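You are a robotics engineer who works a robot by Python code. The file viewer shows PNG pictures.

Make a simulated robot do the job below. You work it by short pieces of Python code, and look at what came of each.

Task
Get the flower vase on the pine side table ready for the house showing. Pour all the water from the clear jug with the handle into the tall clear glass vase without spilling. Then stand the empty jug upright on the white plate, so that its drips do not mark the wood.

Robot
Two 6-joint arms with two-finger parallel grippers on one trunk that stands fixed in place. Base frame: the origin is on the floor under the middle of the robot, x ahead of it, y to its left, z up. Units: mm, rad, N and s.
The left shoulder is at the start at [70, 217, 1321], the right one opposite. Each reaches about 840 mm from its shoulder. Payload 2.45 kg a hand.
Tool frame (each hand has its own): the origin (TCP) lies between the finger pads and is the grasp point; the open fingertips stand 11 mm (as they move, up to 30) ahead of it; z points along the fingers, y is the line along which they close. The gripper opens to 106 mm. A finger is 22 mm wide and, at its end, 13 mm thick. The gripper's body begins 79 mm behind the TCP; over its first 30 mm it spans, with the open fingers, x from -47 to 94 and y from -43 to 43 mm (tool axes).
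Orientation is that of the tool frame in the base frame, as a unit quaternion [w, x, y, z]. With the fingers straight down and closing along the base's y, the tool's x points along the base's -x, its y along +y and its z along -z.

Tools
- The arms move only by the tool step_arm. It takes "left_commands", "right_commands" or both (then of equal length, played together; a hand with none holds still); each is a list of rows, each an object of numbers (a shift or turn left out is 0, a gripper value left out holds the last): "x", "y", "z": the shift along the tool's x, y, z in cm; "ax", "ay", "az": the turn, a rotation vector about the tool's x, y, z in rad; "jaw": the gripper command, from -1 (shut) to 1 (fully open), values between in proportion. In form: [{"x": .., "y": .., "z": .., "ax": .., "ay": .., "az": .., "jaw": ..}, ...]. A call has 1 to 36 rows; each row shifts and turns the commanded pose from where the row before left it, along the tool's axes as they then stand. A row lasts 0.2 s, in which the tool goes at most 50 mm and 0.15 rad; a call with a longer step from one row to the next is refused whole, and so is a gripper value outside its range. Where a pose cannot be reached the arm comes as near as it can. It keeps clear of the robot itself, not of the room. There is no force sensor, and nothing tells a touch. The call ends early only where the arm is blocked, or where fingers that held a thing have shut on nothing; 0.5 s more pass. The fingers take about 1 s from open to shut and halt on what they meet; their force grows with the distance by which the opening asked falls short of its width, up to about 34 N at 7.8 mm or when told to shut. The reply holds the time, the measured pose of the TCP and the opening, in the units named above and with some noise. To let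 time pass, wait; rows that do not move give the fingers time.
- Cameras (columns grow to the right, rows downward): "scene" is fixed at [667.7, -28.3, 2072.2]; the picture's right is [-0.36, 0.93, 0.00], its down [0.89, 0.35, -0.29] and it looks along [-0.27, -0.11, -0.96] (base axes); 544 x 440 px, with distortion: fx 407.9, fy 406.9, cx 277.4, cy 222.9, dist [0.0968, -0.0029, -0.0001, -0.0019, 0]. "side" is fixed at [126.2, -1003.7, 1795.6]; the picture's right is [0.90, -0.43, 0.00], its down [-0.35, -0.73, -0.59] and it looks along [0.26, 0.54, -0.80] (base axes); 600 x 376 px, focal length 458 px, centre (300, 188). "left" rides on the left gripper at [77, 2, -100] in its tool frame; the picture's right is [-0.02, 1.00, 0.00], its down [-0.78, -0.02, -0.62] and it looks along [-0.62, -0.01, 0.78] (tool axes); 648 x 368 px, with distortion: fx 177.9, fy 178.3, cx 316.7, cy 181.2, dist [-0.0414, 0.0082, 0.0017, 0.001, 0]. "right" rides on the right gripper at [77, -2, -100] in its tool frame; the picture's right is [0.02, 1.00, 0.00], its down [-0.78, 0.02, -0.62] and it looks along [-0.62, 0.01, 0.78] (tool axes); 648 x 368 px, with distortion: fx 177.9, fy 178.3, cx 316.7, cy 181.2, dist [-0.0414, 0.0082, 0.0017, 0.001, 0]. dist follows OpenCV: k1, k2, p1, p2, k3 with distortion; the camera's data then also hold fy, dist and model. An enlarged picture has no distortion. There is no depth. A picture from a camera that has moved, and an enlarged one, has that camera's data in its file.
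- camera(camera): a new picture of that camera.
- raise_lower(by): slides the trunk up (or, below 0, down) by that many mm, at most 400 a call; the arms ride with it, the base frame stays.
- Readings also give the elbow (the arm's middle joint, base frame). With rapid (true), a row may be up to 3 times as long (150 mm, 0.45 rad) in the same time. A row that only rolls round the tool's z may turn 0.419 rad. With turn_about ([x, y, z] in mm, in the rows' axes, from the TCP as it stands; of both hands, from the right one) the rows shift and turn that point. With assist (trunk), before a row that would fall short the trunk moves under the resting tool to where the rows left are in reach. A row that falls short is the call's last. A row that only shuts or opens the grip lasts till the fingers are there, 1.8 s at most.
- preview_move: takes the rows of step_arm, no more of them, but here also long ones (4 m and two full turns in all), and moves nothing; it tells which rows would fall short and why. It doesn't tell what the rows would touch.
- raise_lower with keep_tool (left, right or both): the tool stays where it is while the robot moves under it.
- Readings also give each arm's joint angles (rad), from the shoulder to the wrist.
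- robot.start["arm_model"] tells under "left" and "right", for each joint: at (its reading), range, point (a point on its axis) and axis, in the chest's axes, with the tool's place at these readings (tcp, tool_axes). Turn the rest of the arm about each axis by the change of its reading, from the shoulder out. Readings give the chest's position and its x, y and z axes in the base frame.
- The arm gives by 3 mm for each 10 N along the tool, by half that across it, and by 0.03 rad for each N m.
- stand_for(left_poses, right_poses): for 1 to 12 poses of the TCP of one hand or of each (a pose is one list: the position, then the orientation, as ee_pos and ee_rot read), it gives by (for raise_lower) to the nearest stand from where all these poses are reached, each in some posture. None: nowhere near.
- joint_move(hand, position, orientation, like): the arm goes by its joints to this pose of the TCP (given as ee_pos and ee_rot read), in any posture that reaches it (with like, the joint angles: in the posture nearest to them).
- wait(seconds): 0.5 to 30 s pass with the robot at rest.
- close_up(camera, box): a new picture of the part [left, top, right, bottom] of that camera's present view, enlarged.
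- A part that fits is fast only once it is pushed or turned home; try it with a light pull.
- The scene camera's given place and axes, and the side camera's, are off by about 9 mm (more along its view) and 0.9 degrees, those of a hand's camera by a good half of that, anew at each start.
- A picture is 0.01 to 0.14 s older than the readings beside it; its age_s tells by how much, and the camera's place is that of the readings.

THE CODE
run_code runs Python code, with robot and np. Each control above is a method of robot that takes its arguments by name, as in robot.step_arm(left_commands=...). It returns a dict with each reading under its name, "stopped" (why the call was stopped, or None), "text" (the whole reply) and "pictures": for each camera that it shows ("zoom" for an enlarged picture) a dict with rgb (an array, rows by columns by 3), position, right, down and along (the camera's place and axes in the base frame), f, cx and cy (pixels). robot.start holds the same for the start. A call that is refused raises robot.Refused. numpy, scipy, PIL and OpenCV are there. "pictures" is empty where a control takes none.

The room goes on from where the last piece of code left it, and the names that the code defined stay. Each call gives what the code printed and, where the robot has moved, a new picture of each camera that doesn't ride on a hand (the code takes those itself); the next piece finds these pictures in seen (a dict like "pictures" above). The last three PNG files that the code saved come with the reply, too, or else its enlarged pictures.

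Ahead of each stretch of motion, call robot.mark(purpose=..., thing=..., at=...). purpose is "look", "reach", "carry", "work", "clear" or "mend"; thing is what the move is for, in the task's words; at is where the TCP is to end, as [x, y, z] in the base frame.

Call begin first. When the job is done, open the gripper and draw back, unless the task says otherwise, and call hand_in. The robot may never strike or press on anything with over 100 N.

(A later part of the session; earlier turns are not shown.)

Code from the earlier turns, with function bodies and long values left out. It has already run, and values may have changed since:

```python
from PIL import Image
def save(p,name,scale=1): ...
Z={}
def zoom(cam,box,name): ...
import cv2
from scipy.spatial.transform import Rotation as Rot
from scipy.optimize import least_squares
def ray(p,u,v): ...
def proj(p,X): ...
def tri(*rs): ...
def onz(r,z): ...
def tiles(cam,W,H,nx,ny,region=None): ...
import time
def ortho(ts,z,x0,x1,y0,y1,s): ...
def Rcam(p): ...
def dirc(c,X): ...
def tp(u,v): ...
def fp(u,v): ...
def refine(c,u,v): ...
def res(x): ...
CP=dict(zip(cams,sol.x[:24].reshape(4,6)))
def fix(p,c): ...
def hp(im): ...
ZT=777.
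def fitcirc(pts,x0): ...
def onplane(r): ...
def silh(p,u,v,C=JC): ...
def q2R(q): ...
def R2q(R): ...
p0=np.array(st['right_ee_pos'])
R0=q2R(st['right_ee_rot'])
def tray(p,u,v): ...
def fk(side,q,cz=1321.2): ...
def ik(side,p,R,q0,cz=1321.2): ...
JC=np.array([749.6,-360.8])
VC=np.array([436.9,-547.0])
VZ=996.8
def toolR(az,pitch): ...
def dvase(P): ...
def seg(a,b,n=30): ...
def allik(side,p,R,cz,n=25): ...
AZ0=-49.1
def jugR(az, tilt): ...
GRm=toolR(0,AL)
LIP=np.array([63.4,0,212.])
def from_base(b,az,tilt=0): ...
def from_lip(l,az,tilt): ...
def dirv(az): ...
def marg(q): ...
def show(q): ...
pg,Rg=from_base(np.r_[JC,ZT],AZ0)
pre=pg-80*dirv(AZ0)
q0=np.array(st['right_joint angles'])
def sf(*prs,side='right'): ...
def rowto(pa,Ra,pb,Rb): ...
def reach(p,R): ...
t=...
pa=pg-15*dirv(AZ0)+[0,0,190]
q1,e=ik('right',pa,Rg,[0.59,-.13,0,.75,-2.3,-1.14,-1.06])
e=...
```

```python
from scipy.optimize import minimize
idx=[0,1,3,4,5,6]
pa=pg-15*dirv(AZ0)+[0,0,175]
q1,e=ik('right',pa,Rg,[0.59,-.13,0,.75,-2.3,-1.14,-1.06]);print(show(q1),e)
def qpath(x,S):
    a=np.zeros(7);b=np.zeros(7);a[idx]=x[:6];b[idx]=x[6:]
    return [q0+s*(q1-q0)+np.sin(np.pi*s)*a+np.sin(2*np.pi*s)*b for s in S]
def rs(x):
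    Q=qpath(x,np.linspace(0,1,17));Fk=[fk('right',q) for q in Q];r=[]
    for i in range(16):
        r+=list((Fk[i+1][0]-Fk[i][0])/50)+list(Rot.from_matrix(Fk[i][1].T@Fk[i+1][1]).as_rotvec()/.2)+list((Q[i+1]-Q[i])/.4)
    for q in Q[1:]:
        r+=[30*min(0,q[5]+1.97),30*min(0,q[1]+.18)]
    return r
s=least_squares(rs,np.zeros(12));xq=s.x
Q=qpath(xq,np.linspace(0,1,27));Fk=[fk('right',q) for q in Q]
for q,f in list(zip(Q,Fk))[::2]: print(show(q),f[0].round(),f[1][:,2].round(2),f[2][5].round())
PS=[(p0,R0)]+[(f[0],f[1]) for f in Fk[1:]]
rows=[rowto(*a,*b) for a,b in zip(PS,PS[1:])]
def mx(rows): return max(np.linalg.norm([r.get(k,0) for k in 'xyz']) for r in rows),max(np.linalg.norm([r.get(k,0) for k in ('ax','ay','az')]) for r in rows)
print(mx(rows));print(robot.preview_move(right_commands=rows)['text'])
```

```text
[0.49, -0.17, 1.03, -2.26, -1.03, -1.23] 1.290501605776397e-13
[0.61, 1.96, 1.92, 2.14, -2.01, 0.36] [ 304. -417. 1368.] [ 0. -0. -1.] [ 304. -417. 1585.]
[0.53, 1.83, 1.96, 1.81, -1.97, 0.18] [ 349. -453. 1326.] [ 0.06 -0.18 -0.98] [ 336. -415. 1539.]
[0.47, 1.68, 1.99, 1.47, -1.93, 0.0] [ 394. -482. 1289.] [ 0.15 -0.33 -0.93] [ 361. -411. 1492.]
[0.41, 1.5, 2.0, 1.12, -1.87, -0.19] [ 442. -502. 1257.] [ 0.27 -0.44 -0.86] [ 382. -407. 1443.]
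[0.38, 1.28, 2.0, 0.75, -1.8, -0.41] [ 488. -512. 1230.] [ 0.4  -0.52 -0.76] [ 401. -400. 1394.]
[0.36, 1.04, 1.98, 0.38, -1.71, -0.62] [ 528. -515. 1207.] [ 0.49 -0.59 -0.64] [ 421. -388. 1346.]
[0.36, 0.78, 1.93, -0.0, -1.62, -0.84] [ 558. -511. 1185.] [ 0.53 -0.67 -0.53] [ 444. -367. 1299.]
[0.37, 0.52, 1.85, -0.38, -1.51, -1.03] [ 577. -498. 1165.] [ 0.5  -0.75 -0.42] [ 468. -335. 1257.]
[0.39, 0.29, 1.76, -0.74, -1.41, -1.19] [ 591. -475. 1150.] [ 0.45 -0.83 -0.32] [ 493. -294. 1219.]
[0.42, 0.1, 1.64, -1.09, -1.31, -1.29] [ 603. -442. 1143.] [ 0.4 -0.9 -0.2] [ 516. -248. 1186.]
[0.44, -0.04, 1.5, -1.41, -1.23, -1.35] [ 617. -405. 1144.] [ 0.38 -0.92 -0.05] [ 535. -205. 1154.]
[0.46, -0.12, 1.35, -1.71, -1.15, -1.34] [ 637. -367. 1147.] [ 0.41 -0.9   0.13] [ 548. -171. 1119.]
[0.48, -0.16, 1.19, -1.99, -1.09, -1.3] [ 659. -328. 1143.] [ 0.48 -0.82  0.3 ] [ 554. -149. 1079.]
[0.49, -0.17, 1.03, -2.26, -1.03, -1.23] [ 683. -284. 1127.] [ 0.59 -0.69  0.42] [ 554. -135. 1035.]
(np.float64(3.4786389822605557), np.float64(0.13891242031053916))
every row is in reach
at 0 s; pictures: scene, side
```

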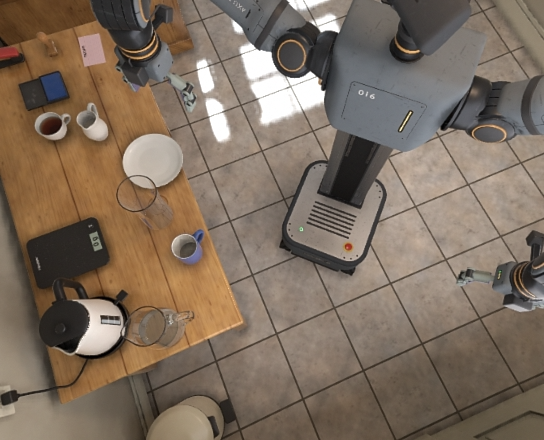

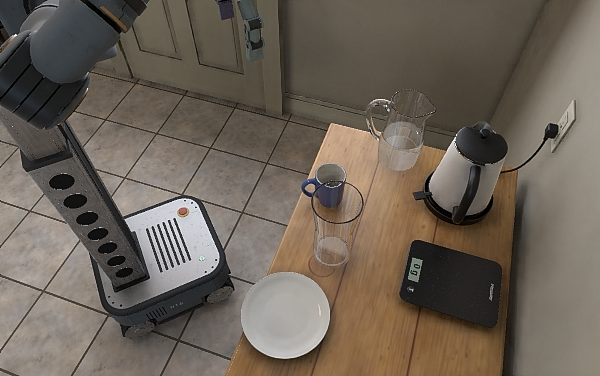

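```python
robot.mark(purpose='reach',thing='clear jug with the handle',at=pg.round().tolist())
rows[16]['jaw']=0.3
r=robot.step_arm(right_commands=rows);print(r['text'],r['pictures'].keys())
H1=robot.camera(camera='right')['pictures']['right'];save(H1,'h1.png',2)
def cur(r): return np.array(r['right_ee_pos'],float),q2R(r['right_ee_rot'])
p,R=cur(r);print(p-pa,Rot.from_matrix(Rg.T@R).as_rotvec())
r1=r
```

```text
time: 6.7
left_ee_pos: [402.7, 338.2, 1223.1]
left_ee_rot: [0.0, 0.0, 1.0, -0.001]
left_opening: 106.1
left_joint angles: [-0.005, 2.367, 0.0, 2.059, 2.302, -1.222, 0.358]
left_elbow: [101.1, 424.0, 1532.0]
right_ee_pos: [683.5, -284.4, 1130.5]
right_ee_rot: [0.35, 0.487, -0.224, 0.768]
right_opening: 68.5
right_joint angles: [0.48, -0.168, 0.0, 1.07, -2.257, -1.014, -1.246]
right_elbow: [234.7, -165.8, 1075.9]
right joints allow a turn about the tool's z of: [4.189, -1.745]
trunk travel left (down, up): [-794.0, 146.0]
chest position: [3.4, 1.1, 1321.0]
chest axes: [[1.0, 0.0, -0.0027], [0.0, 1.0, -0.0008], [0.0027, 0.0008, 1.0]] dict_keys([])
[ 0.422 -0.395  3.7  ] [-0.002  0.003  0.003]
at 7 s; pictures: scene, side, h1.png
```

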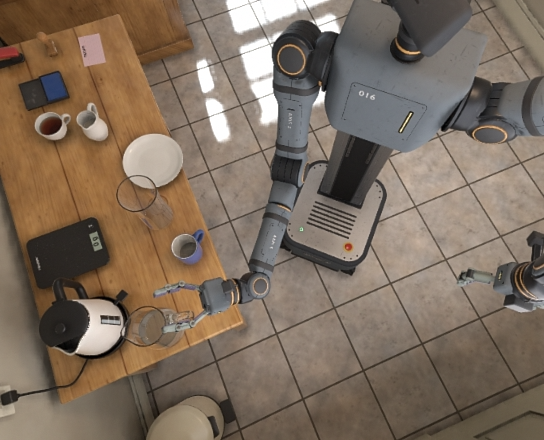

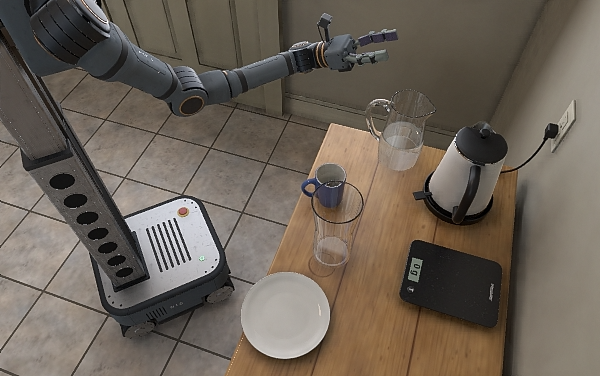

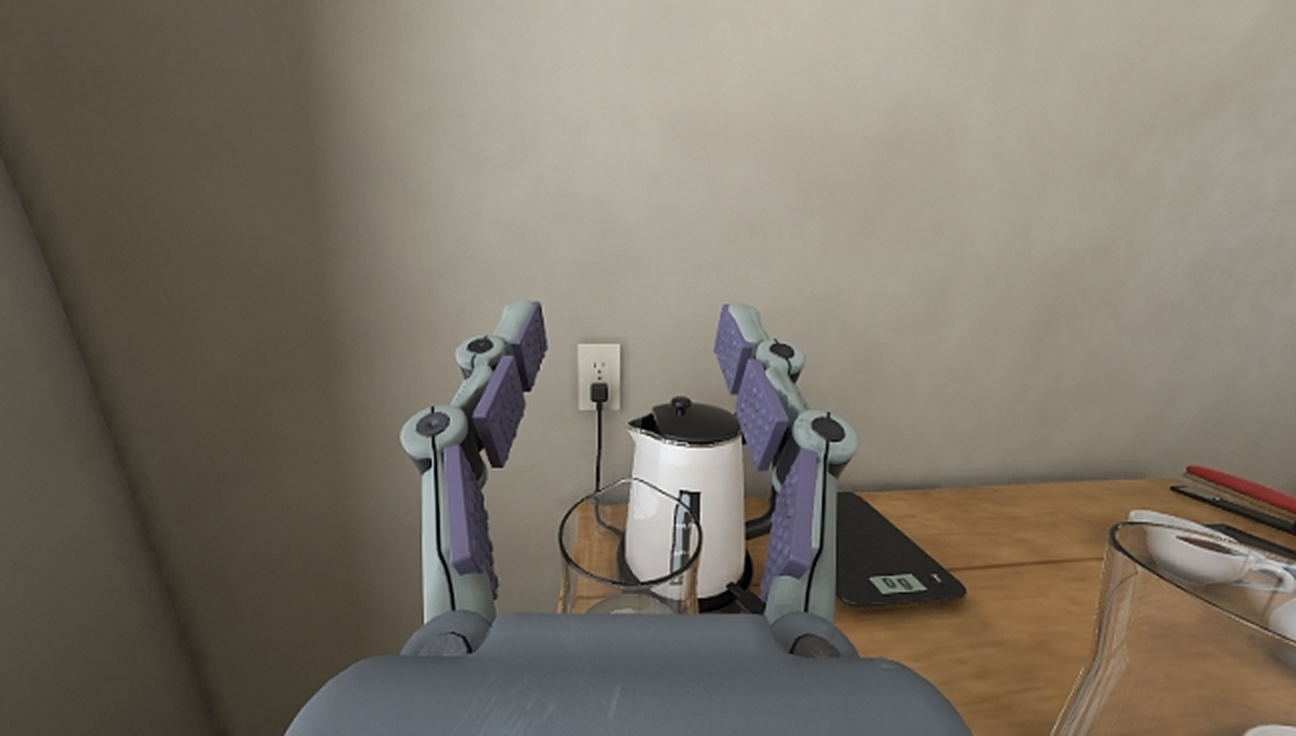

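```python
r=robot.raise_lower(by=-145);print(r['text'])
r2=r
H2=robot.camera(camera='right')['pictures']['right']
zoom('right',[200,130,430,320],'h2');zoom('side',[310,70,450,175],'s2');zoom('scene',[115,275,235,360],'c2')
```

```text
time: 9.2
left_ee_pos: [402.2, 337.1, 1077.8]
left_ee_rot: [0.0, 0.0, 1.0, -0.001]
left_opening: 106.1
left_joint angles: [-0.007, 2.368, 0.0, 2.061, 2.302, -1.22, 0.358]
left_elbow: [100.7, 426.5, 1391.0]
right_ee_pos: [683.3, -285.0, 985.5]
right_ee_rot: [0.348, 0.487, -0.223, 0.769]
right_opening: 68.5
right_joint angles: [0.48, -0.169, 0.0, 1.07, -2.257, -1.016, -1.246]
right_elbow: [230.5, -170.5, 928.8]
trunk travel left (down, up): [-649.0, 291.0]
chest position: [3.4, 1.1, 1176.3]
chest axes: [[1.0, 0.0, -0.0028], [0.0, 1.0, -0.0009], [0.0028, 0.0009, 1.0]]
h2 (372, 648, 3) {'position': array([ 604. , -188.9, 1013.6]), 'right': array([-0.76 , -0.649,  0.016]), 'down': array([-0.161,  0.165, -0.973]), 'along': array([ 0.629, -0.743, -0.23 ]), 'f': 338.4, 'cx': 328.1, 'cy': 99.7, 'age_s': 0.046}
s2 (376, 600, 3) {'position': array([  126.2, -1003.7,  1795.6]), 'right': array([ 0.903, -0.43 ,  0.   ]), 'down': array([-0.346, -0.727, -0.594]), 'along': array([ 0.255,  0.536, -0.805]), 'f': 1641.7, 'cx': 13.5, 'cy': 422.6, 'age_s': 0.028}
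c2 (442, 544, 3) {'position': array([ 667.7,  -28.3, 2072.2]), 'right': array([-0.363,  0.932,  0.   ]), 'down': array([ 0.892,  0.347, -0.29 ]), 'along': array([-0.27 , -0.105, -0.957]), 'f': 1886.1, 'cx': 737.2, 'cy': -211.9, 'age_s': 0.043}
at 9 s; pictures: scene, side, h2.png, s2.png, c2.png
```

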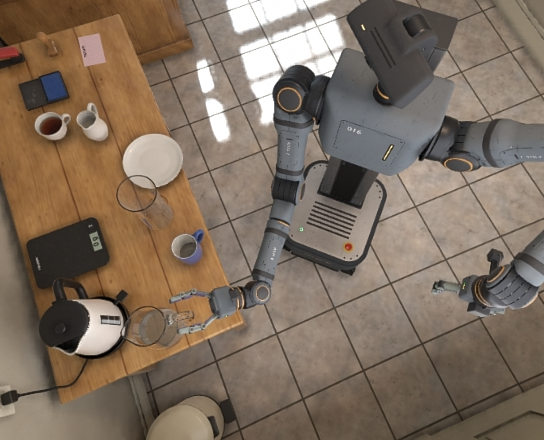

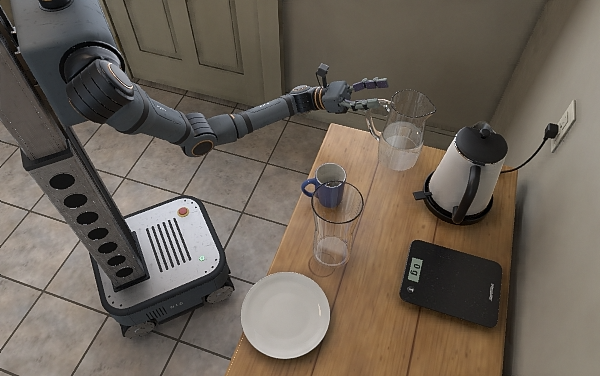

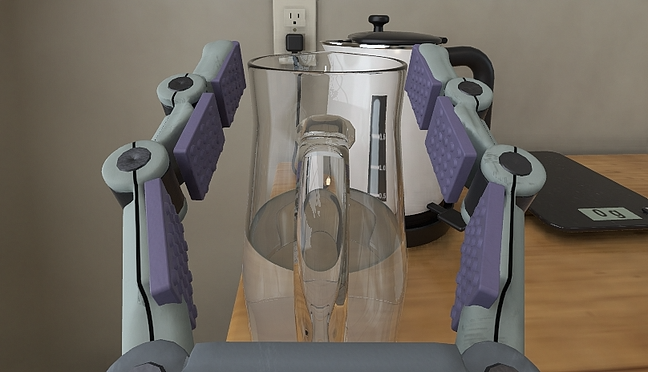

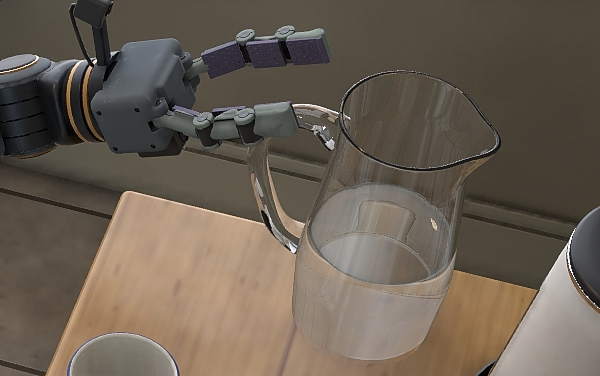

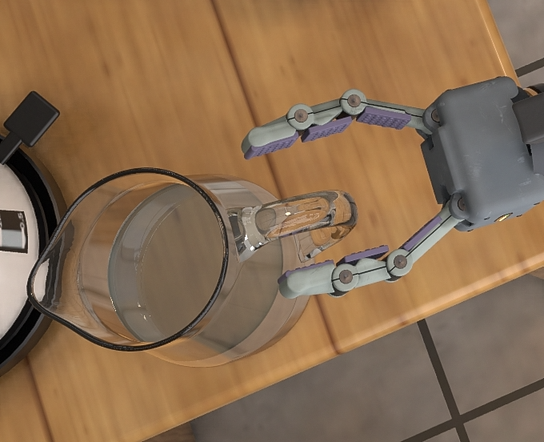

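```python
s2=fix(Z['s2'],'side');c2=fix(Z['c2'],'scene');p,R=cur(r2)
J0=jugR(AZ0,0);B0=np.r_[JC,ZT]
for n,a,b in [('k2 near',(205,116),(353,101)),('k1 near',(244,111),(301,115)),('k2 far',(246,35),(400,261)),('k1 far',(285,31),(345,277)),('tip far top',(325,34),(280,279)),('tip near top',(291,101),(246,152))]:
    X,e=tri(ray(s2,*a),ray(c2,*b));print(n,X,e,'tool',(R.T@(X-p)).round(1),'jug',(J0.T@(X-B0)).round(1))
print('tcp in jug',J0.T@(p-B0))
# hand camera correction kept in the tool frame
dT=R0.T@CP['right'][:3];dRT=R0.T@CP['right'][3:]
def fixh(pic,R):
    q=dict(pic);Rc=Rot.from_rotvec(R@dRT).as_matrix()@Rcam(pic)
    q['position']=pic['position']+R@dT;q['right'],q['down'],q['along']=Rc.T;return q
h2=fixh(Z['h2'],R)
for n,uv in [('k1',(181,83)),('k1',(470,88)),('k2',(134,159)),('k2',(515,164)),('tip',(238,42)),('tip',(415,45)),('pad2 rear',(186,152)),('pad2 rear',(464,156))]:
    o,d=ray(h2,*uv);o=R.T@(o-p);d=R.T@d;print(n,(o+d*(11-o[0])/d[0]).round(1))
prof=[(54,0),(58,35),(59,78),(53,131),(48.5,170),(48,190),(49,212)]
hc=np.array([(50,183),(62,187),(75,188),(88,182),(97,171),(102,155),(101,130),(92,100),(77,73),(58,57)],float)
def jugpts():
    a=np.radians(np.arange(0,360,6));out=[]
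    rr=49+14.4*np.exp(-(((a+np.pi)%(2*np.pi)-np.pi)/.33)**2)
    out.append(np.c_[rr*np.cos(a),rr*np.sin(a),np.full(len(a),212)])
    out.append(np.c_[54*np.cos(a),54*np.sin(a),0*a])
    out.append(np.c_[-hc[:,0],0*hc[:,0],hc[:,1]])
    return np.vstack(out)
def over(pic,P,name=None,sc=2):
    im=cv2.resize(pic['rgb'],None,fx=sc,fy=sc,interpolation=cv2.INTER_CUBIC)
    for u,v in proj(pic,P):
        if abs(u)<5000 and abs(v)<5000: cv2.circle(im,(int((u+.5)*sc),int((v+.5)*sc)),2,(0,255,0),-1)
    if name: Image.fromarray(im).save(name)
    return im
P=jugpts()@J0.T+B0
over(h2,P,'o1.png');over(s2,P,'o2.png');over(c2,P,'o3.png');
```

```text
k2 near [ 625.5 -288.7  981.8] [1.1, 1.1] tool [ 11.8  46.  -33.4] jug [-135.8  -46.6  204.8]
k1 near [ 643.9 -309.1  996.3] [0.6, 0.6] tool [13.3 45.5 -2.4] jug [-108.3  -46.   219.3]
k2 far [ 696.8 -226.   980.6] [0.9, 0.9] tool [ 10.5 -49.  -34.3] jug [-136.5   48.3  203.6]
k1 far [ 715.3 -248.   994.4] [0.4, 0.4] tool [ 10.8 -48.5  -2.4] jug [-107.7   47.9  217.4]
tip far top [ 728.6 -277.4 1009.4] [0.1, 0.1] tool [ 11.2 -39.2  31.9] jug [-76.8  38.7 232.4]
tip near top [ 672.7 -324.9 1007.4] [1.1, 1.1] tool [10.1 34.2 30.3] jug [-77.5 -34.6 230.4]
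tcp in jug [-100.703   -0.484  208.5  ]
k1 [ 11.  -50.5  -7.4]
k1 [11.  42.4 -7.4]
k2 [ 11.  -51.3 -39.3]
k2 [ 11.   43.1 -39.2]
tip [ 11.  -37.9  19.7]
tip [11.  30.1 20.1]
pad2 rear [ 11.  -39.4 -36.7]
pad2 rear [ 11.   31.  -36.8]
at 9 s; pictures: o1.png, o2.png, o3.png
```

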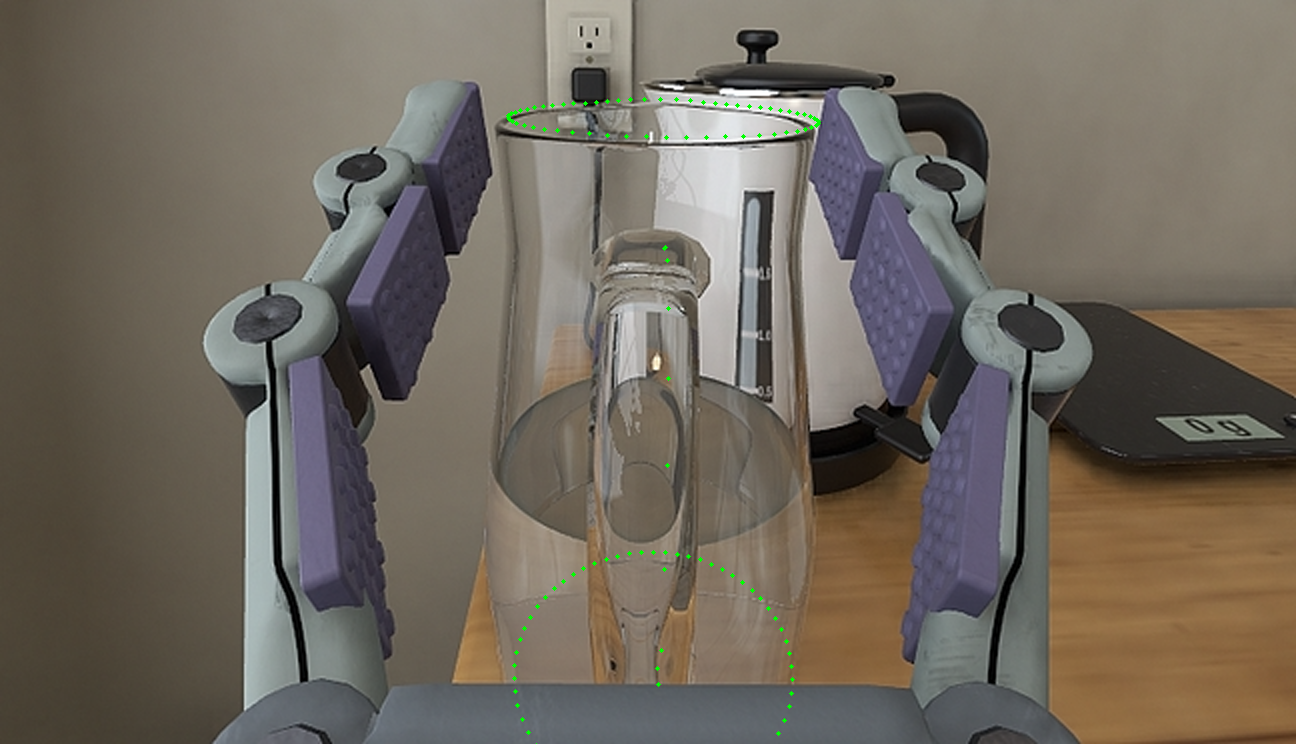

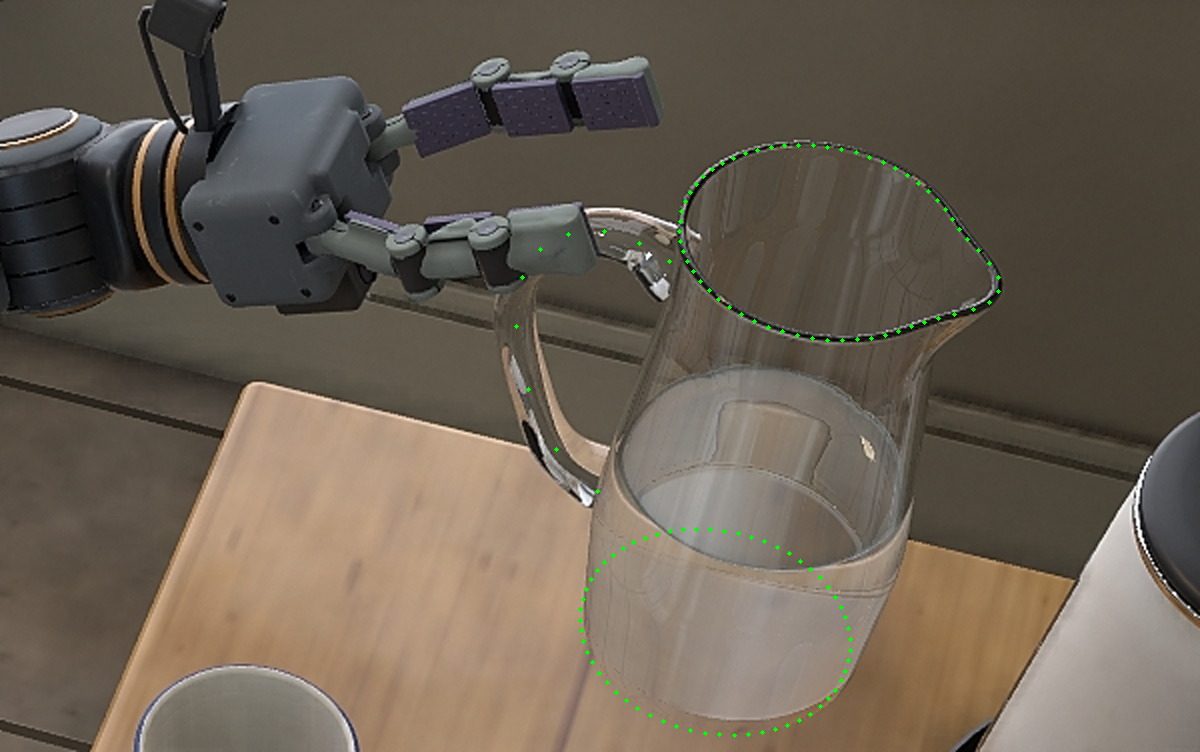

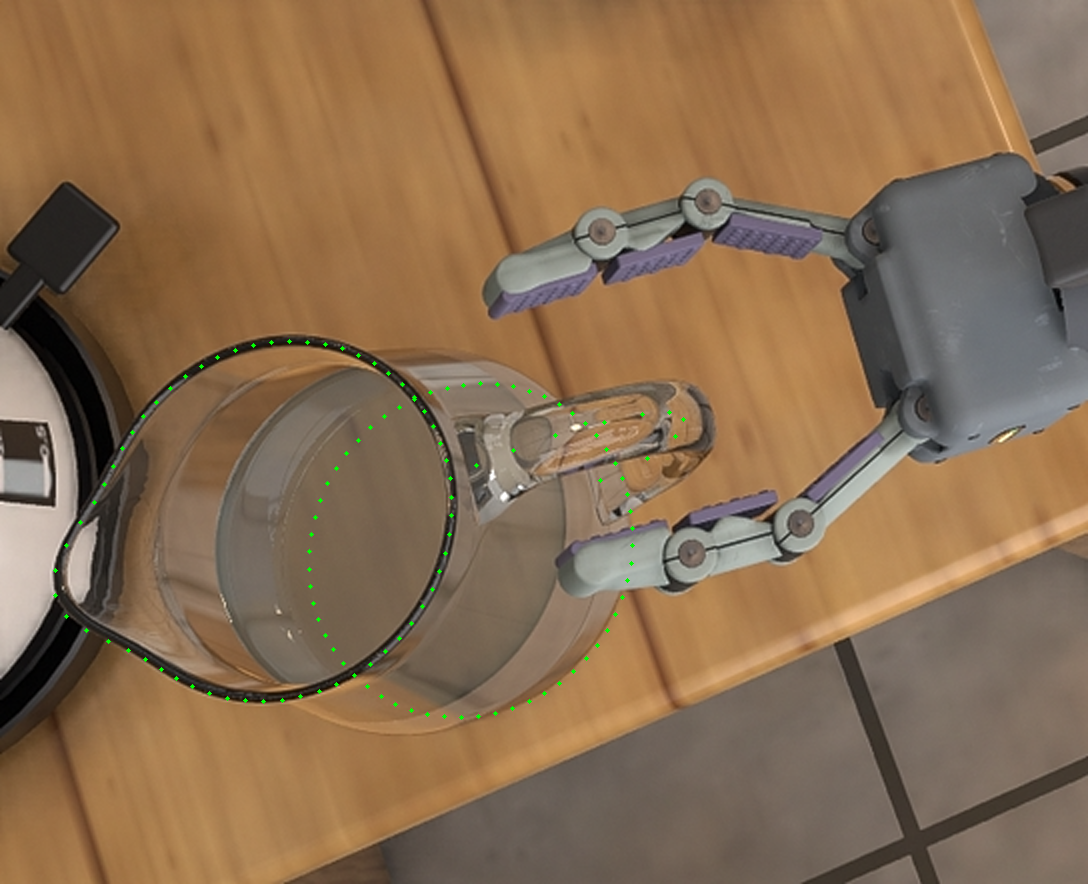

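```python
def interp(pa,Ra,pb,Rb,S):
    rv=Rot.from_matrix(Ra.T@Rb).as_rotvec()
    return [(pa+s*(pb-pa),Ra@Rot.from_rotvec(s*rv).as_matrix()) for s in S]
def ease(n): return (1-np.cos(np.linspace(0,np.pi,n+1)))/2
def torows(PS): return [rowto(*a,*b) for a,b in zip(PS,PS[1:])]
pt=B0+J0@np.array([-91.1,0.1,172.7])
p,R=cur(r2)
rows=torows(interp(p,R,pt,Rg,ease(4)));rows[0]['jaw']=-0.15
rows+=[dict(z=0.),dict(jaw=-1)]
print(robot.preview_move(right_commands=rows)['text'])
robot.mark(purpose='reach',thing='clear jug with the handle',at=pt.round().tolist())
r3=robot.step_arm(right_commands=rows);print(r3['text'])
p,R=cur(r3);print(J0.T@(p-B0),Rot.from_matrix(Rg.T@R).as_rotvec())
zoom('right',[200,100,430,300],'h3');zoom('side',[310,70,450,175],'s3');zoom('scene',[115,275,235,360],'c3')
```

```text
every row is in reach
time: 11.4
left_ee_pos: [402.0, 337.5, 1077.4]
left_ee_rot: [0.0, 0.0, 1.0, -0.002]
left_opening: 106.1
left_joint angles: [-0.007, 2.368, 0.0, 2.061, 2.302, -1.22, 0.358]
left_elbow: [99.6, 423.9, 1388.1]
right_ee_pos: [688.7, -291.7, 950.3]
right_ee_rot: [0.353, 0.491, -0.223, 0.764]
right_opening: 22.2
right_joint angles: [0.532, -0.141, 0.0, 0.88, -2.285, -1.096, -1.134]
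right_elbow: [247.0, -177.7, 936.6]
right joints allow a turn about the tool's z of: [4.014, -1.745]
trunk travel left (down, up): [-649.0, 291.0]
chest position: [3.3, 1.6, 1176.2]
chest axes: [[1.0, 0.0001, -0.0026], [-0.0001, 1.0, -0.0013], [0.0026, 0.0013, 1.0]]
[-92.103  -0.789 173.3  ] [-0.002 -0.005 -0.007]
h3 (372, 648, 3) {'position': array([ 609.6, -194.8,  978.4]), 'right': array([-0.764, -0.645,  0.023]), 'down': array([-0.168,  0.164, -0.972]), 'along': array([ 0.623, -0.746, -0.234]), 'f': 322.2, 'cx': 327.8, 'cy': 151.1, 'age_s': 0.035}
s3 (376, 600, 3) {'position': array([  126.2, -1003.7,  1795.6]), 'right': array([ 0.903, -0.43 ,  0.   ]), 'down': array([-0.346, -0.727, -0.594]), 'along': array([ 0.255,  0.536, -0.805]), 'f': 1641.7, 'cx': 13.5, 'cy': 422.6, 'age_s': 0.017}
c3 (442, 544, 3) {'position': array([ 667.7,  -28.3, 2072.2]), 'right': array([-0.363,  0.932,  0.   ]), 'down': array([ 0.892,  0.347, -0.29 ]), 'along': array([-0.27 , -0.105, -0.957]), 'f': 1886.1, 'cx': 737.2, 'cy': -211.9, 'age_s': 0.032}
at 11 s; pictures: scene, side, h3.png, s3.png, c3.png
```

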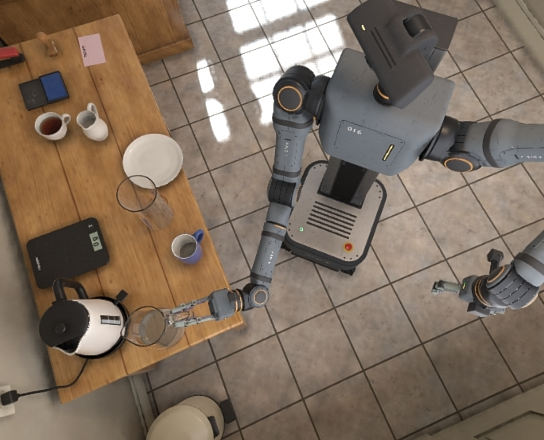

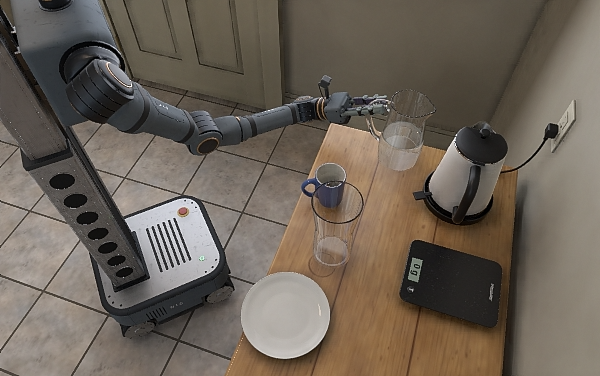

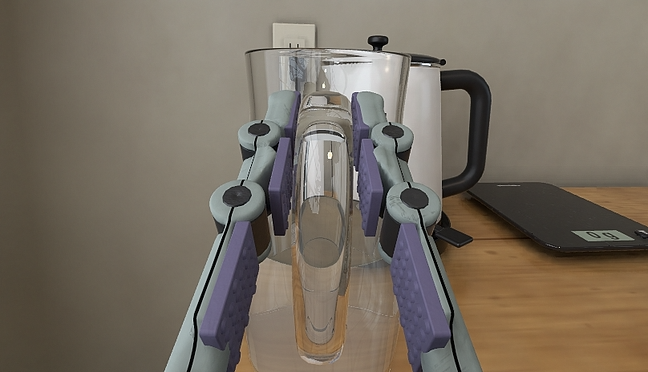

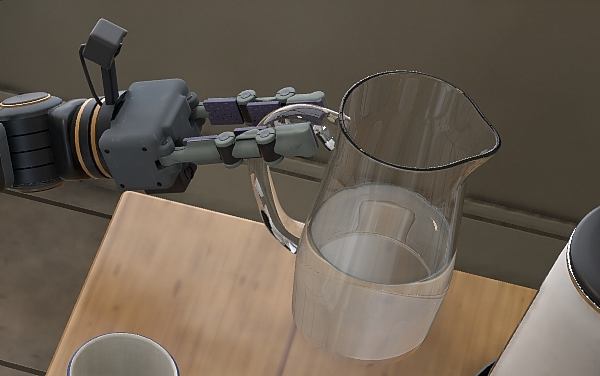

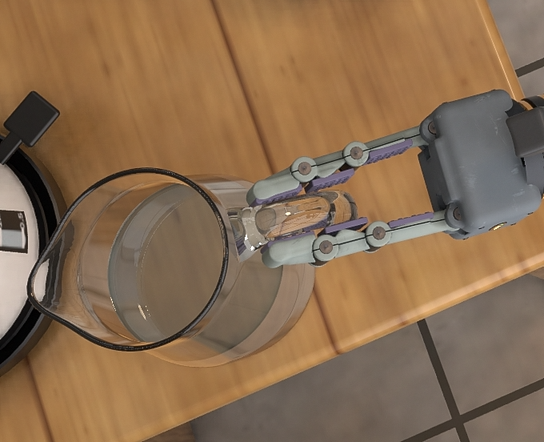

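```python
zoom('right',[275,140,355,225],'h4');zoom('scene',[160,298,210,340],'c4');zoom('side',[352,84,408,122],'s4')
```

```text
h4 (372, 648, 3) {'position': array([ 609.6, -194.8,  978.4]), 'right': array([-0.764, -0.645,  0.023]), 'down': array([-0.168,  0.164, -0.972]), 'along': array([ 0.623, -0.746, -0.234]), 'f': 777.2, 'cx': 331.5, 'cy': 180.6, 'age_s': 0.035}
c4 (442, 544, 3) {'position': array([ 667.7,  -28.3, 2072.2]), 'right': array([-0.363,  0.932,  0.   ]), 'down': array([ 0.892,  0.347, -0.29 ]), 'along': array([-0.27 , -0.105, -0.957]), 'f': 4316.7, 'cx': 1237.3, 'cy': -787.6, 'age_s': 0.032}
s4 (376, 600, 3) {'position': array([  126.2, -1003.7,  1795.6]), 'right': array([ 0.903, -0.43 ,  0.   ]), 'down': array([-0.346, -0.727, -0.594]), 'along': array([ 0.255,  0.536, -0.805]), 'f': 4536.4, 'cx': -491.6, 'cy': 1029.1, 'age_s': 0.017}
at 11 s; pictures: h4.png, c4.png, s4.png
```

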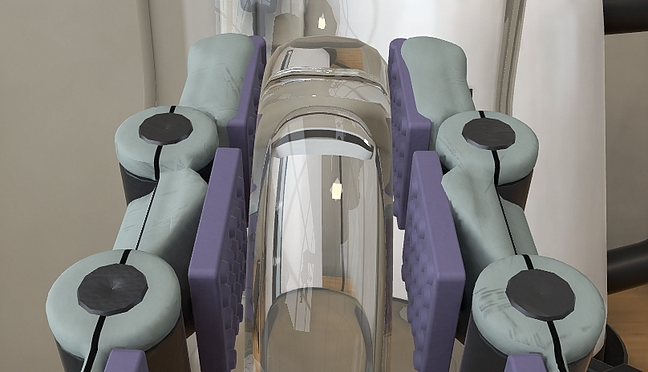

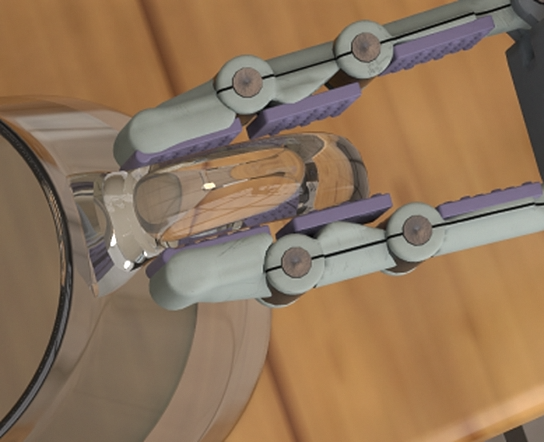

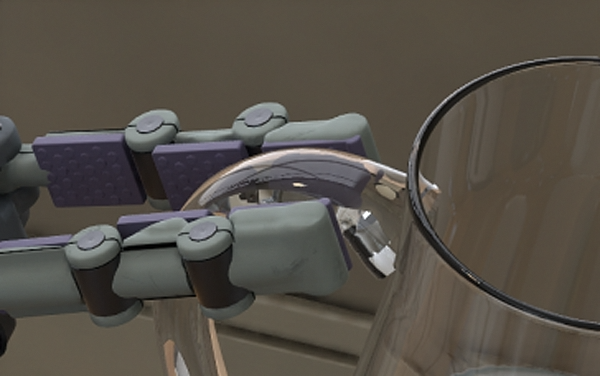

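```python
p,R=cur(r3)
pv,_=from_lip(np.r_[VC,VZ+40]-20*dirv(-76),-76,45)
robot.mark(purpose='carry',thing='clear jug with the handle',at=pv.round().tolist())
rows=torows(interp(p,R,p+[0,0,25],R,ease(6)))
r4=robot.step_arm(right_commands=rows);print(r4['text'])
p,R=cur(r4);print(J0.T@(p-B0),Rot.from_matrix(Rg.T@R).as_rotvec())
zoom('right',[200,100,430,300],'h5');zoom('side',[310,70,450,175],'s5');zoom('scene',[115,275,235,360],'c5')
```

```text
time: 13.7
left_ee_pos: [403.7, 336.0, 1077.6]
left_ee_rot: [-0.002, 0.0, 1.0, 0.0]
left_opening: 106.1
left_joint angles: [-0.003, 2.363, 0.0, 2.065, 2.299, -1.222, 0.361]
left_elbow: [100.9, 426.6, 1387.8]
right_ee_pos: [692.6, -292.0, 974.6]
right_ee_rot: [0.352, 0.493, -0.225, 0.763]
right_opening: 22.2
right_joint angles: [0.511, -0.152, 0.0, 1.002, -2.246, -1.033, -1.225]
right_elbow: [240.1, -172.4, 936.9]
right joints allow a turn about the tool's z of: [4.189, -1.745]
trunk travel left (down, up): [-649.0, 291.0]
chest position: [5.1, -0.7, 1176.1]
chest axes: [[1.0, 0.0, -0.005], [0.0, 1.0, 0.0001], [0.005, -0.0001, 1.0]]
[-89.323   1.963 197.6  ] [-0.003 -0.011 -0.006]
h5 (372, 648, 3) {'position': array([ 613.6, -196.4, 1004. ]), 'right': array([-0.765, -0.643,  0.024]), 'down': array([-0.174,  0.17 , -0.97 ]), 'along': array([ 0.62 , -0.747, -0.242]), 'f': 322.2, 'cx': 327.8, 'cy': 151.1, 'age_s': 0.027}
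s5 (376, 600, 3) {'position': array([  126.2, -1003.7,  1795.6]), 'right': array([ 0.903, -0.43 ,  0.   ]), 'down': array([-0.346, -0.727, -0.594]), 'along': array([ 0.255,  0.536, -0.805]), 'f': 1641.7, 'cx': 13.5, 'cy': 422.6, 'age_s': 0.042}
c5 (442, 544, 3) {'position': array([ 667.7,  -28.3, 2072.2]), 'right': array([-0.363,  0.932,  0.   ]), 'down': array([ 0.892,  0.347, -0.29 ]), 'along': array([-0.27 , -0.105, -0.957]), 'f': 1886.1, 'cx': 737.2, 'cy': -211.9, 'age_s': 0.023}
at 14 s; pictures: scene, side, h5.png, s5.png, c5.png
```

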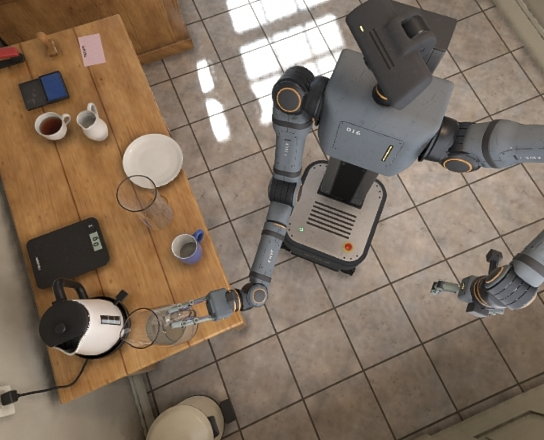

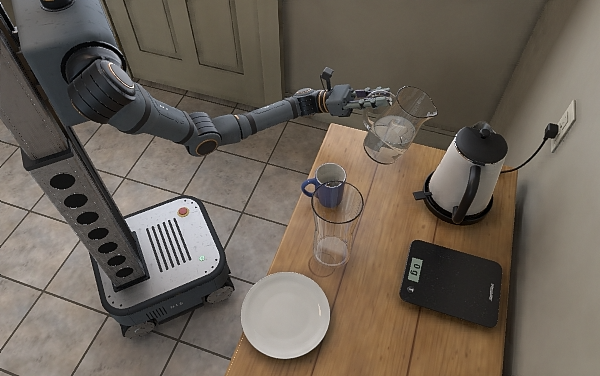

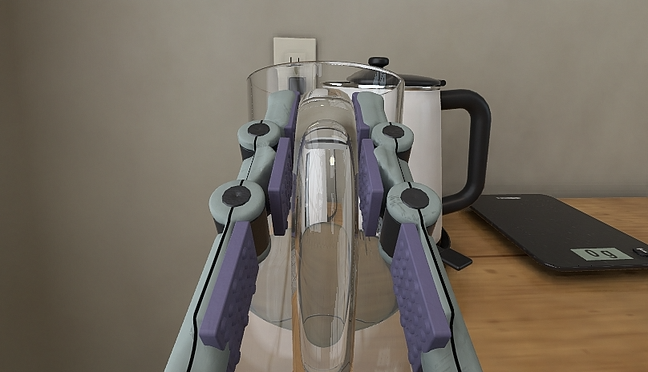

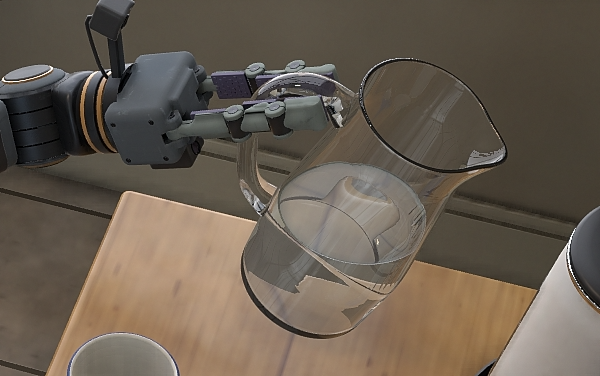

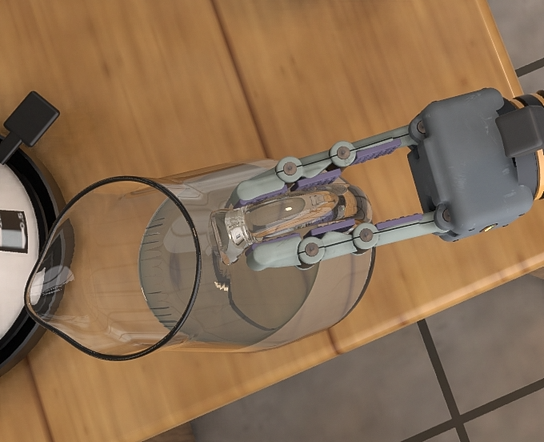

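```python
from scipy.spatial import cKDTree
a_=np.radians(np.arange(-180,180,.5));rr_=49+14.4*np.exp(-(a_/.33)**2)
RIM=np.c_[rr_*np.cos(a_),rr_*np.sin(a_),np.full(len(a_),212.)]
def jpose(x): return x[:3],Rot.from_euler('ZYX',x[3:],degrees=True).as_matrix()
def fitjug(obs,x0,extra=None):
    def r(x):
        b,J=jpose(x);out=[]
        for pic,uvs in obs:
            uv=proj(pic,RIM@J.T+b);d,i=cKDTree(uv).query(uvs)
            t=uv[(i+1)%len(uv)]-uv[i-1];t/=np.linalg.norm(t,axis=1)[:,None];e=np.array(uvs)-uv[i]
            out+=list(e[:,0]*t[:,1]-e[:,1]*t[:,0])
        if extra: out+=list(extra(b,J,x))
        return out
    s=least_squares(r,x0,diff_step=None);return s.x,np.round(s.fun,1)
s5=fix(Z['s5'],'side');c5=fix(Z['c5'],'scene')
x5,e=fitjug([(s5,[(400,59),(361,93),(385,140),(440,171),(505,154),(470,94),(480,168),(435,67)]),(c5,[(125,178),(197,265),(118,358),(27,298),(70,209),(175,210),(175,327),(65,338)])],np.r_[B0,AZ0,15,0]);print(x5,e)
b,J=jpose(x5);print(J0.T@(b-B0),'front edge',J0.T@(b+J@[52,0,0]-B0))
P=jugpts()@J.T+b
over(s5,P,'o2.png');over(c5,P,'o3.png');
print('tcp in jug',J.T@(p-b))
```

```text
[ 716.208 -334.412  789.066    3.862   11.282   10.235] [ -6.7  -4.    1.    0.5 -13.3   6.9  -1.8  -4.3  -2.4  -3.4   6.7 -11.    8.5   0.2  -0.5  10.7]
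[-41.808  -7.962  12.066] front edge [-11.092  32.744   1.893]
tcp in jug [-56.596  74.818 167.266]
at 14 s; pictures: o2.png, o3.png
```

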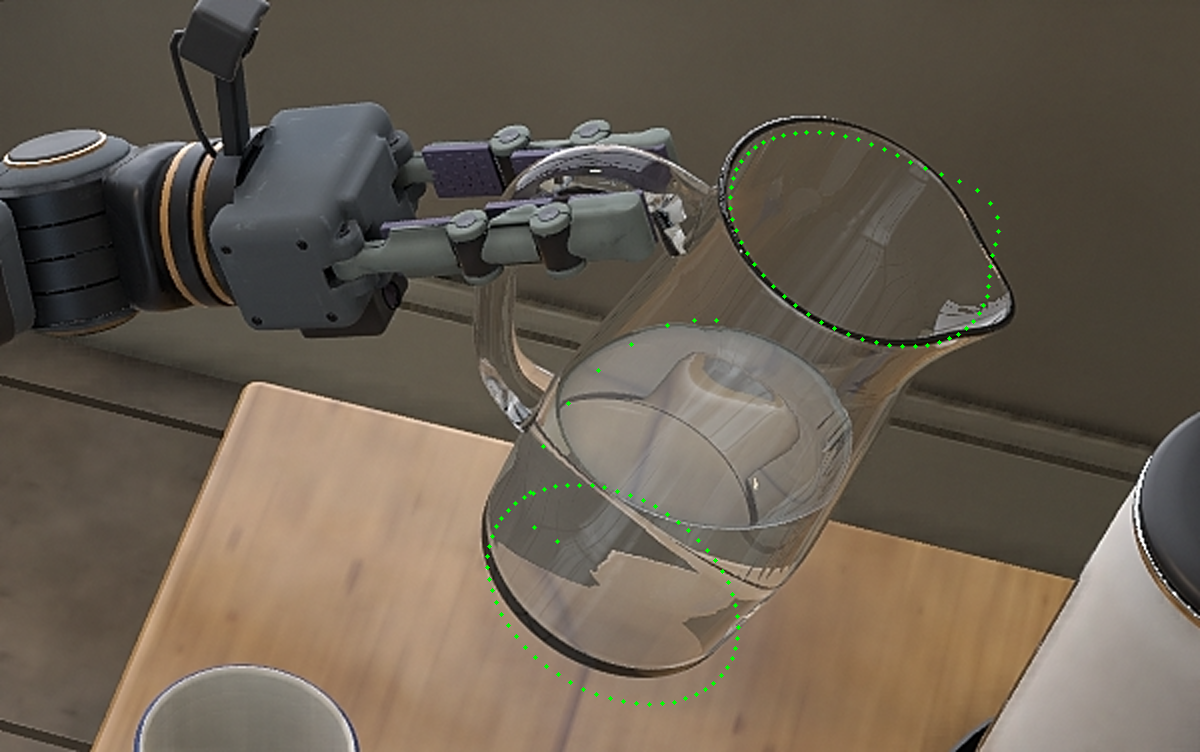

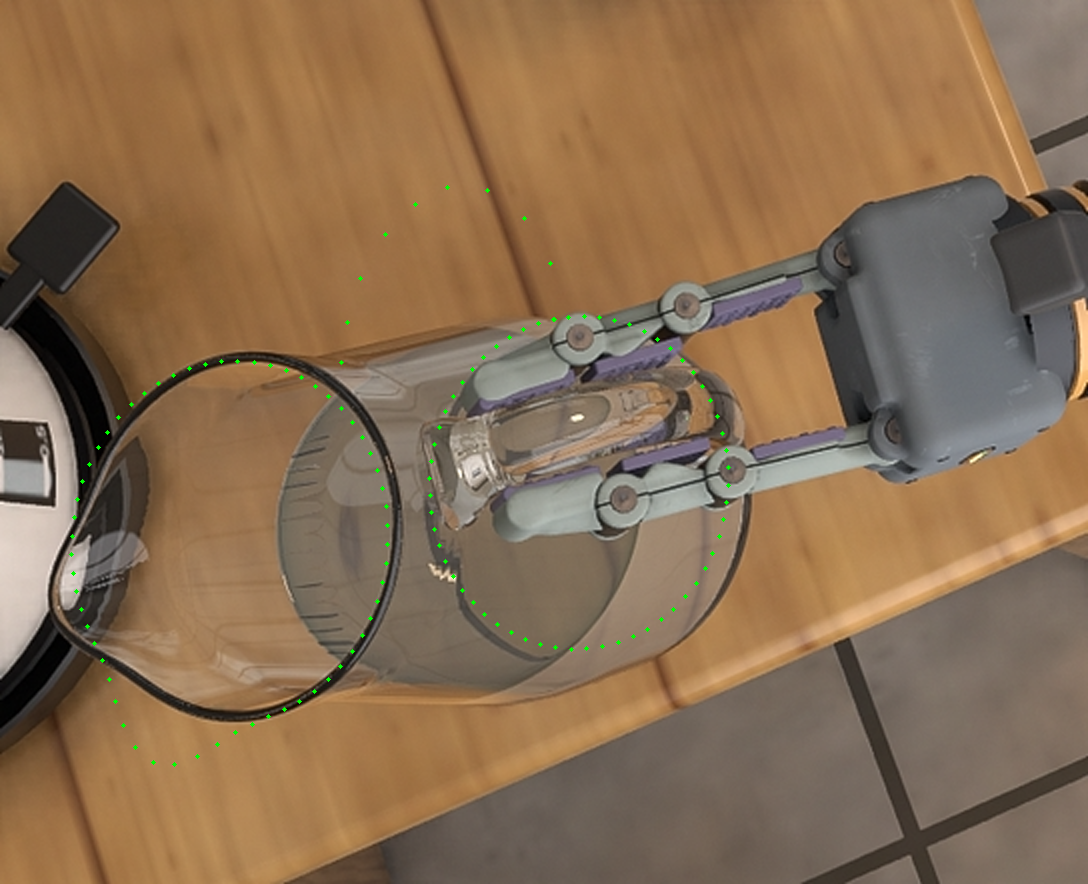

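```python
def ex(b,J,x):
    return list((proj(s5,b+J@LIP)[0]-[505,157])/2)+list((proj(c5,b+J@LIP)[0]-[27,303])/2)+[(J.T@(p-b))[1]+.8]
x5,e=fitjug([(s5,[(400,59),(361,93),(385,140),(440,171),(505,154),(470,94),(480,168),(435,67)]),(c5,[(125,178),(197,265),(118,358),(27,298),(70,209),(175,210),(175,327),(65,338)])],np.r_[B0+J0@[-40,0,25],AZ0,15,0],ex);print(x5,e)
b,J=jpose(x5);print(J0.T@(b-B0),'front edge',J0.T@(b+J@[52,0,0]-B0))
P=jugpts()@J.T+b
over(s5,P,'o2.png');over(c5,P,'o3.png');
print('tcp in jug',J.T@(p-b))
l5=robot.camera(camera='left')['pictures']['left'];save(l5,'l5.png',2)
```

```text
[ 710.7   -315.548  795.044  -49.289   18.994   -0.744] [ 0.7 -1.3  1.2  0.1 -1.6  0.1 -0.4  0.4 -1.1 -1.5  2.3  0.7  3.   3.   1.3 -0.4 -1.   1.4 -0.   1.4  0.4]
[-59.673   0.225  18.044] front edge [-10.505   0.063   1.12 ]
tcp in jug [-86.479  -0.441 160.136]
at 14 s; pictures: o2.png, o3.png, l5.png
```

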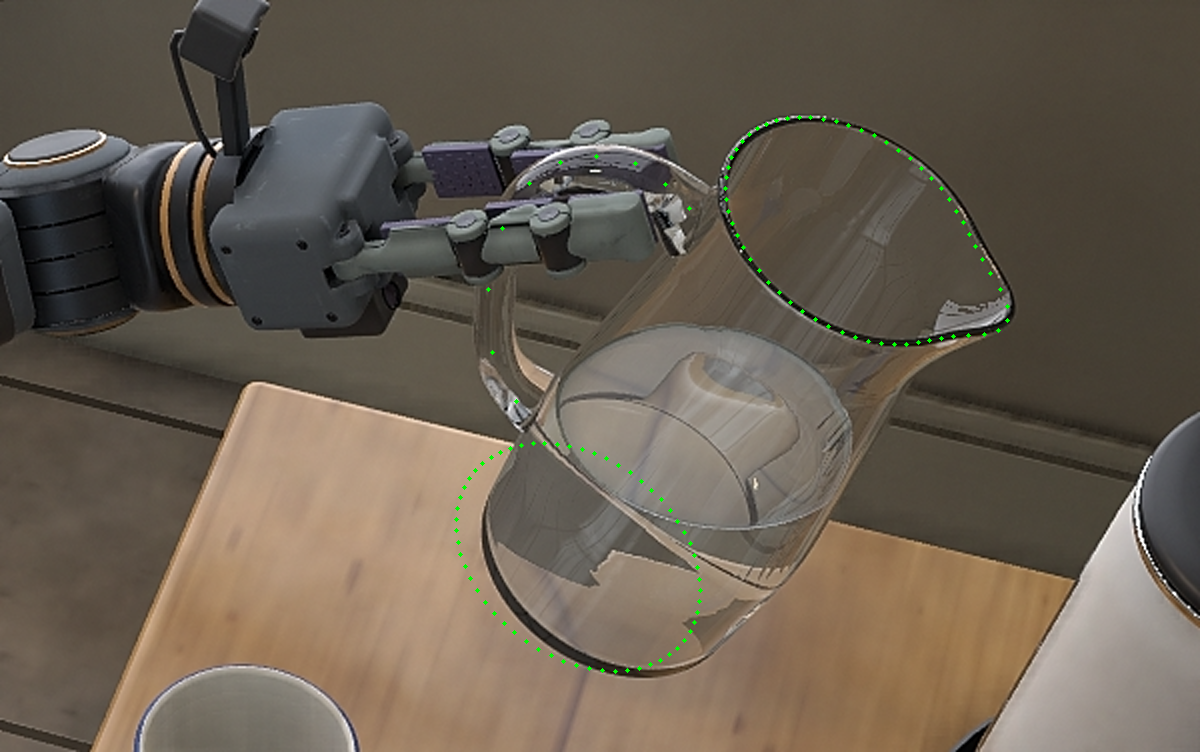

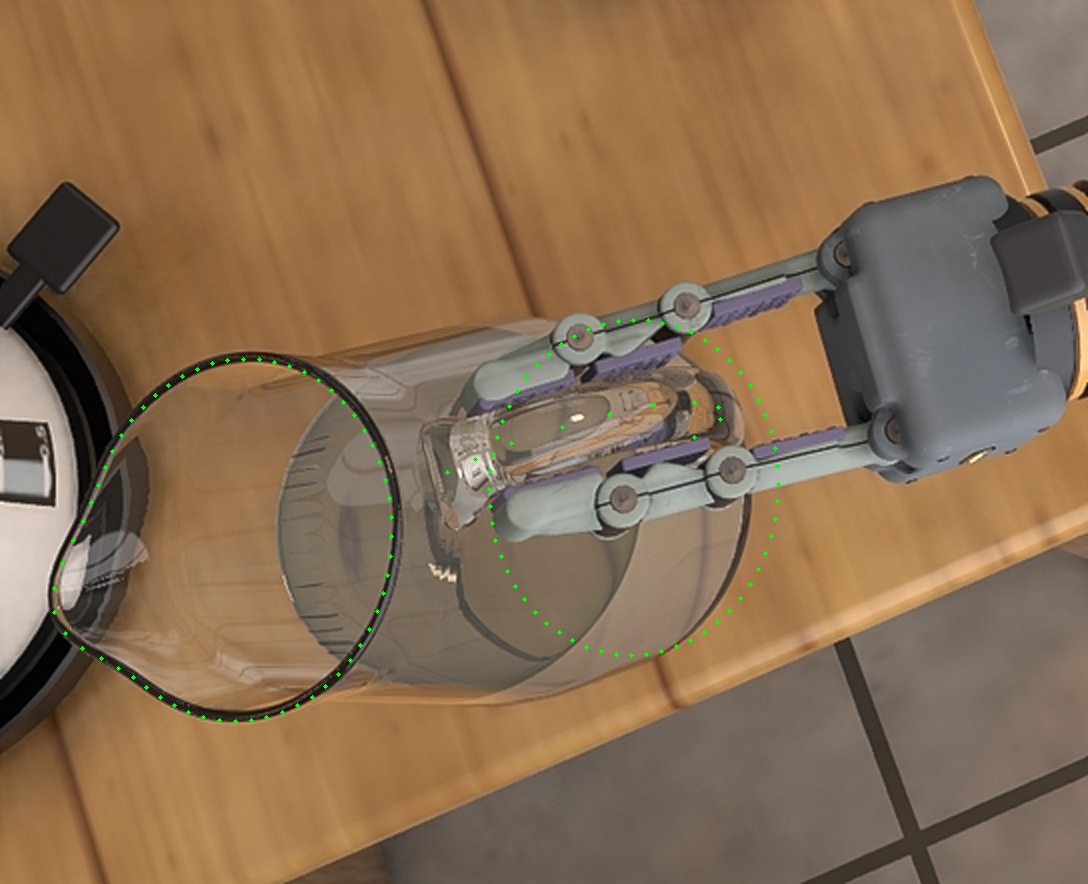

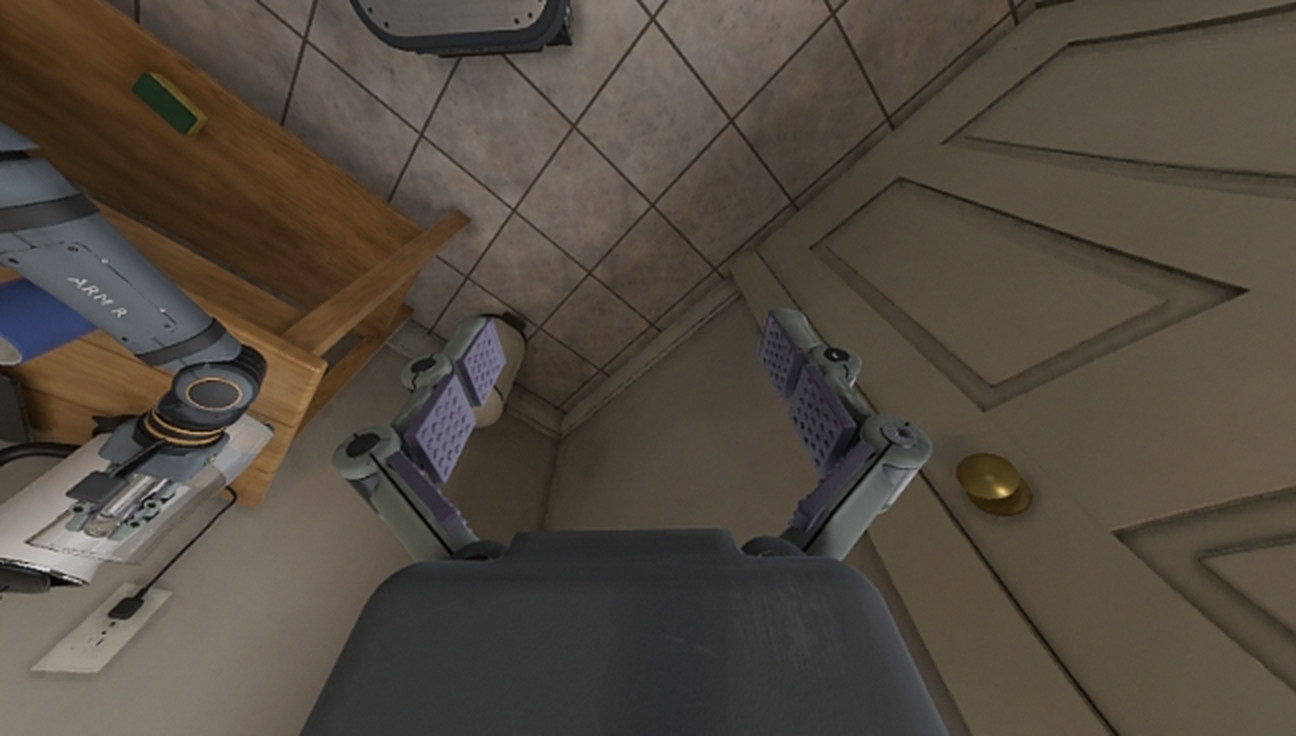

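```python
im=cv2.resize(Z['h2']['rgb'][30:330,220:440],None,fx=4,fy=4,interpolation=cv2.INTER_CUBIC)
im=cv2.convertScaleAbs(im,alpha=1.5,beta=-40)
for v in range(40,330,20):
    cv2.putText(im,str(v),(0,int((v-30+.5)*4)),0,.45,(0,255,0),1);cv2.line(im,(30,int((v-30+.5)*4)),(60,int((v-30+.5)*4)),(0,255,0),1)
Image.fromarray(im).save('prof.png')
```

```text
at 14 s; pictures: prof.png
```

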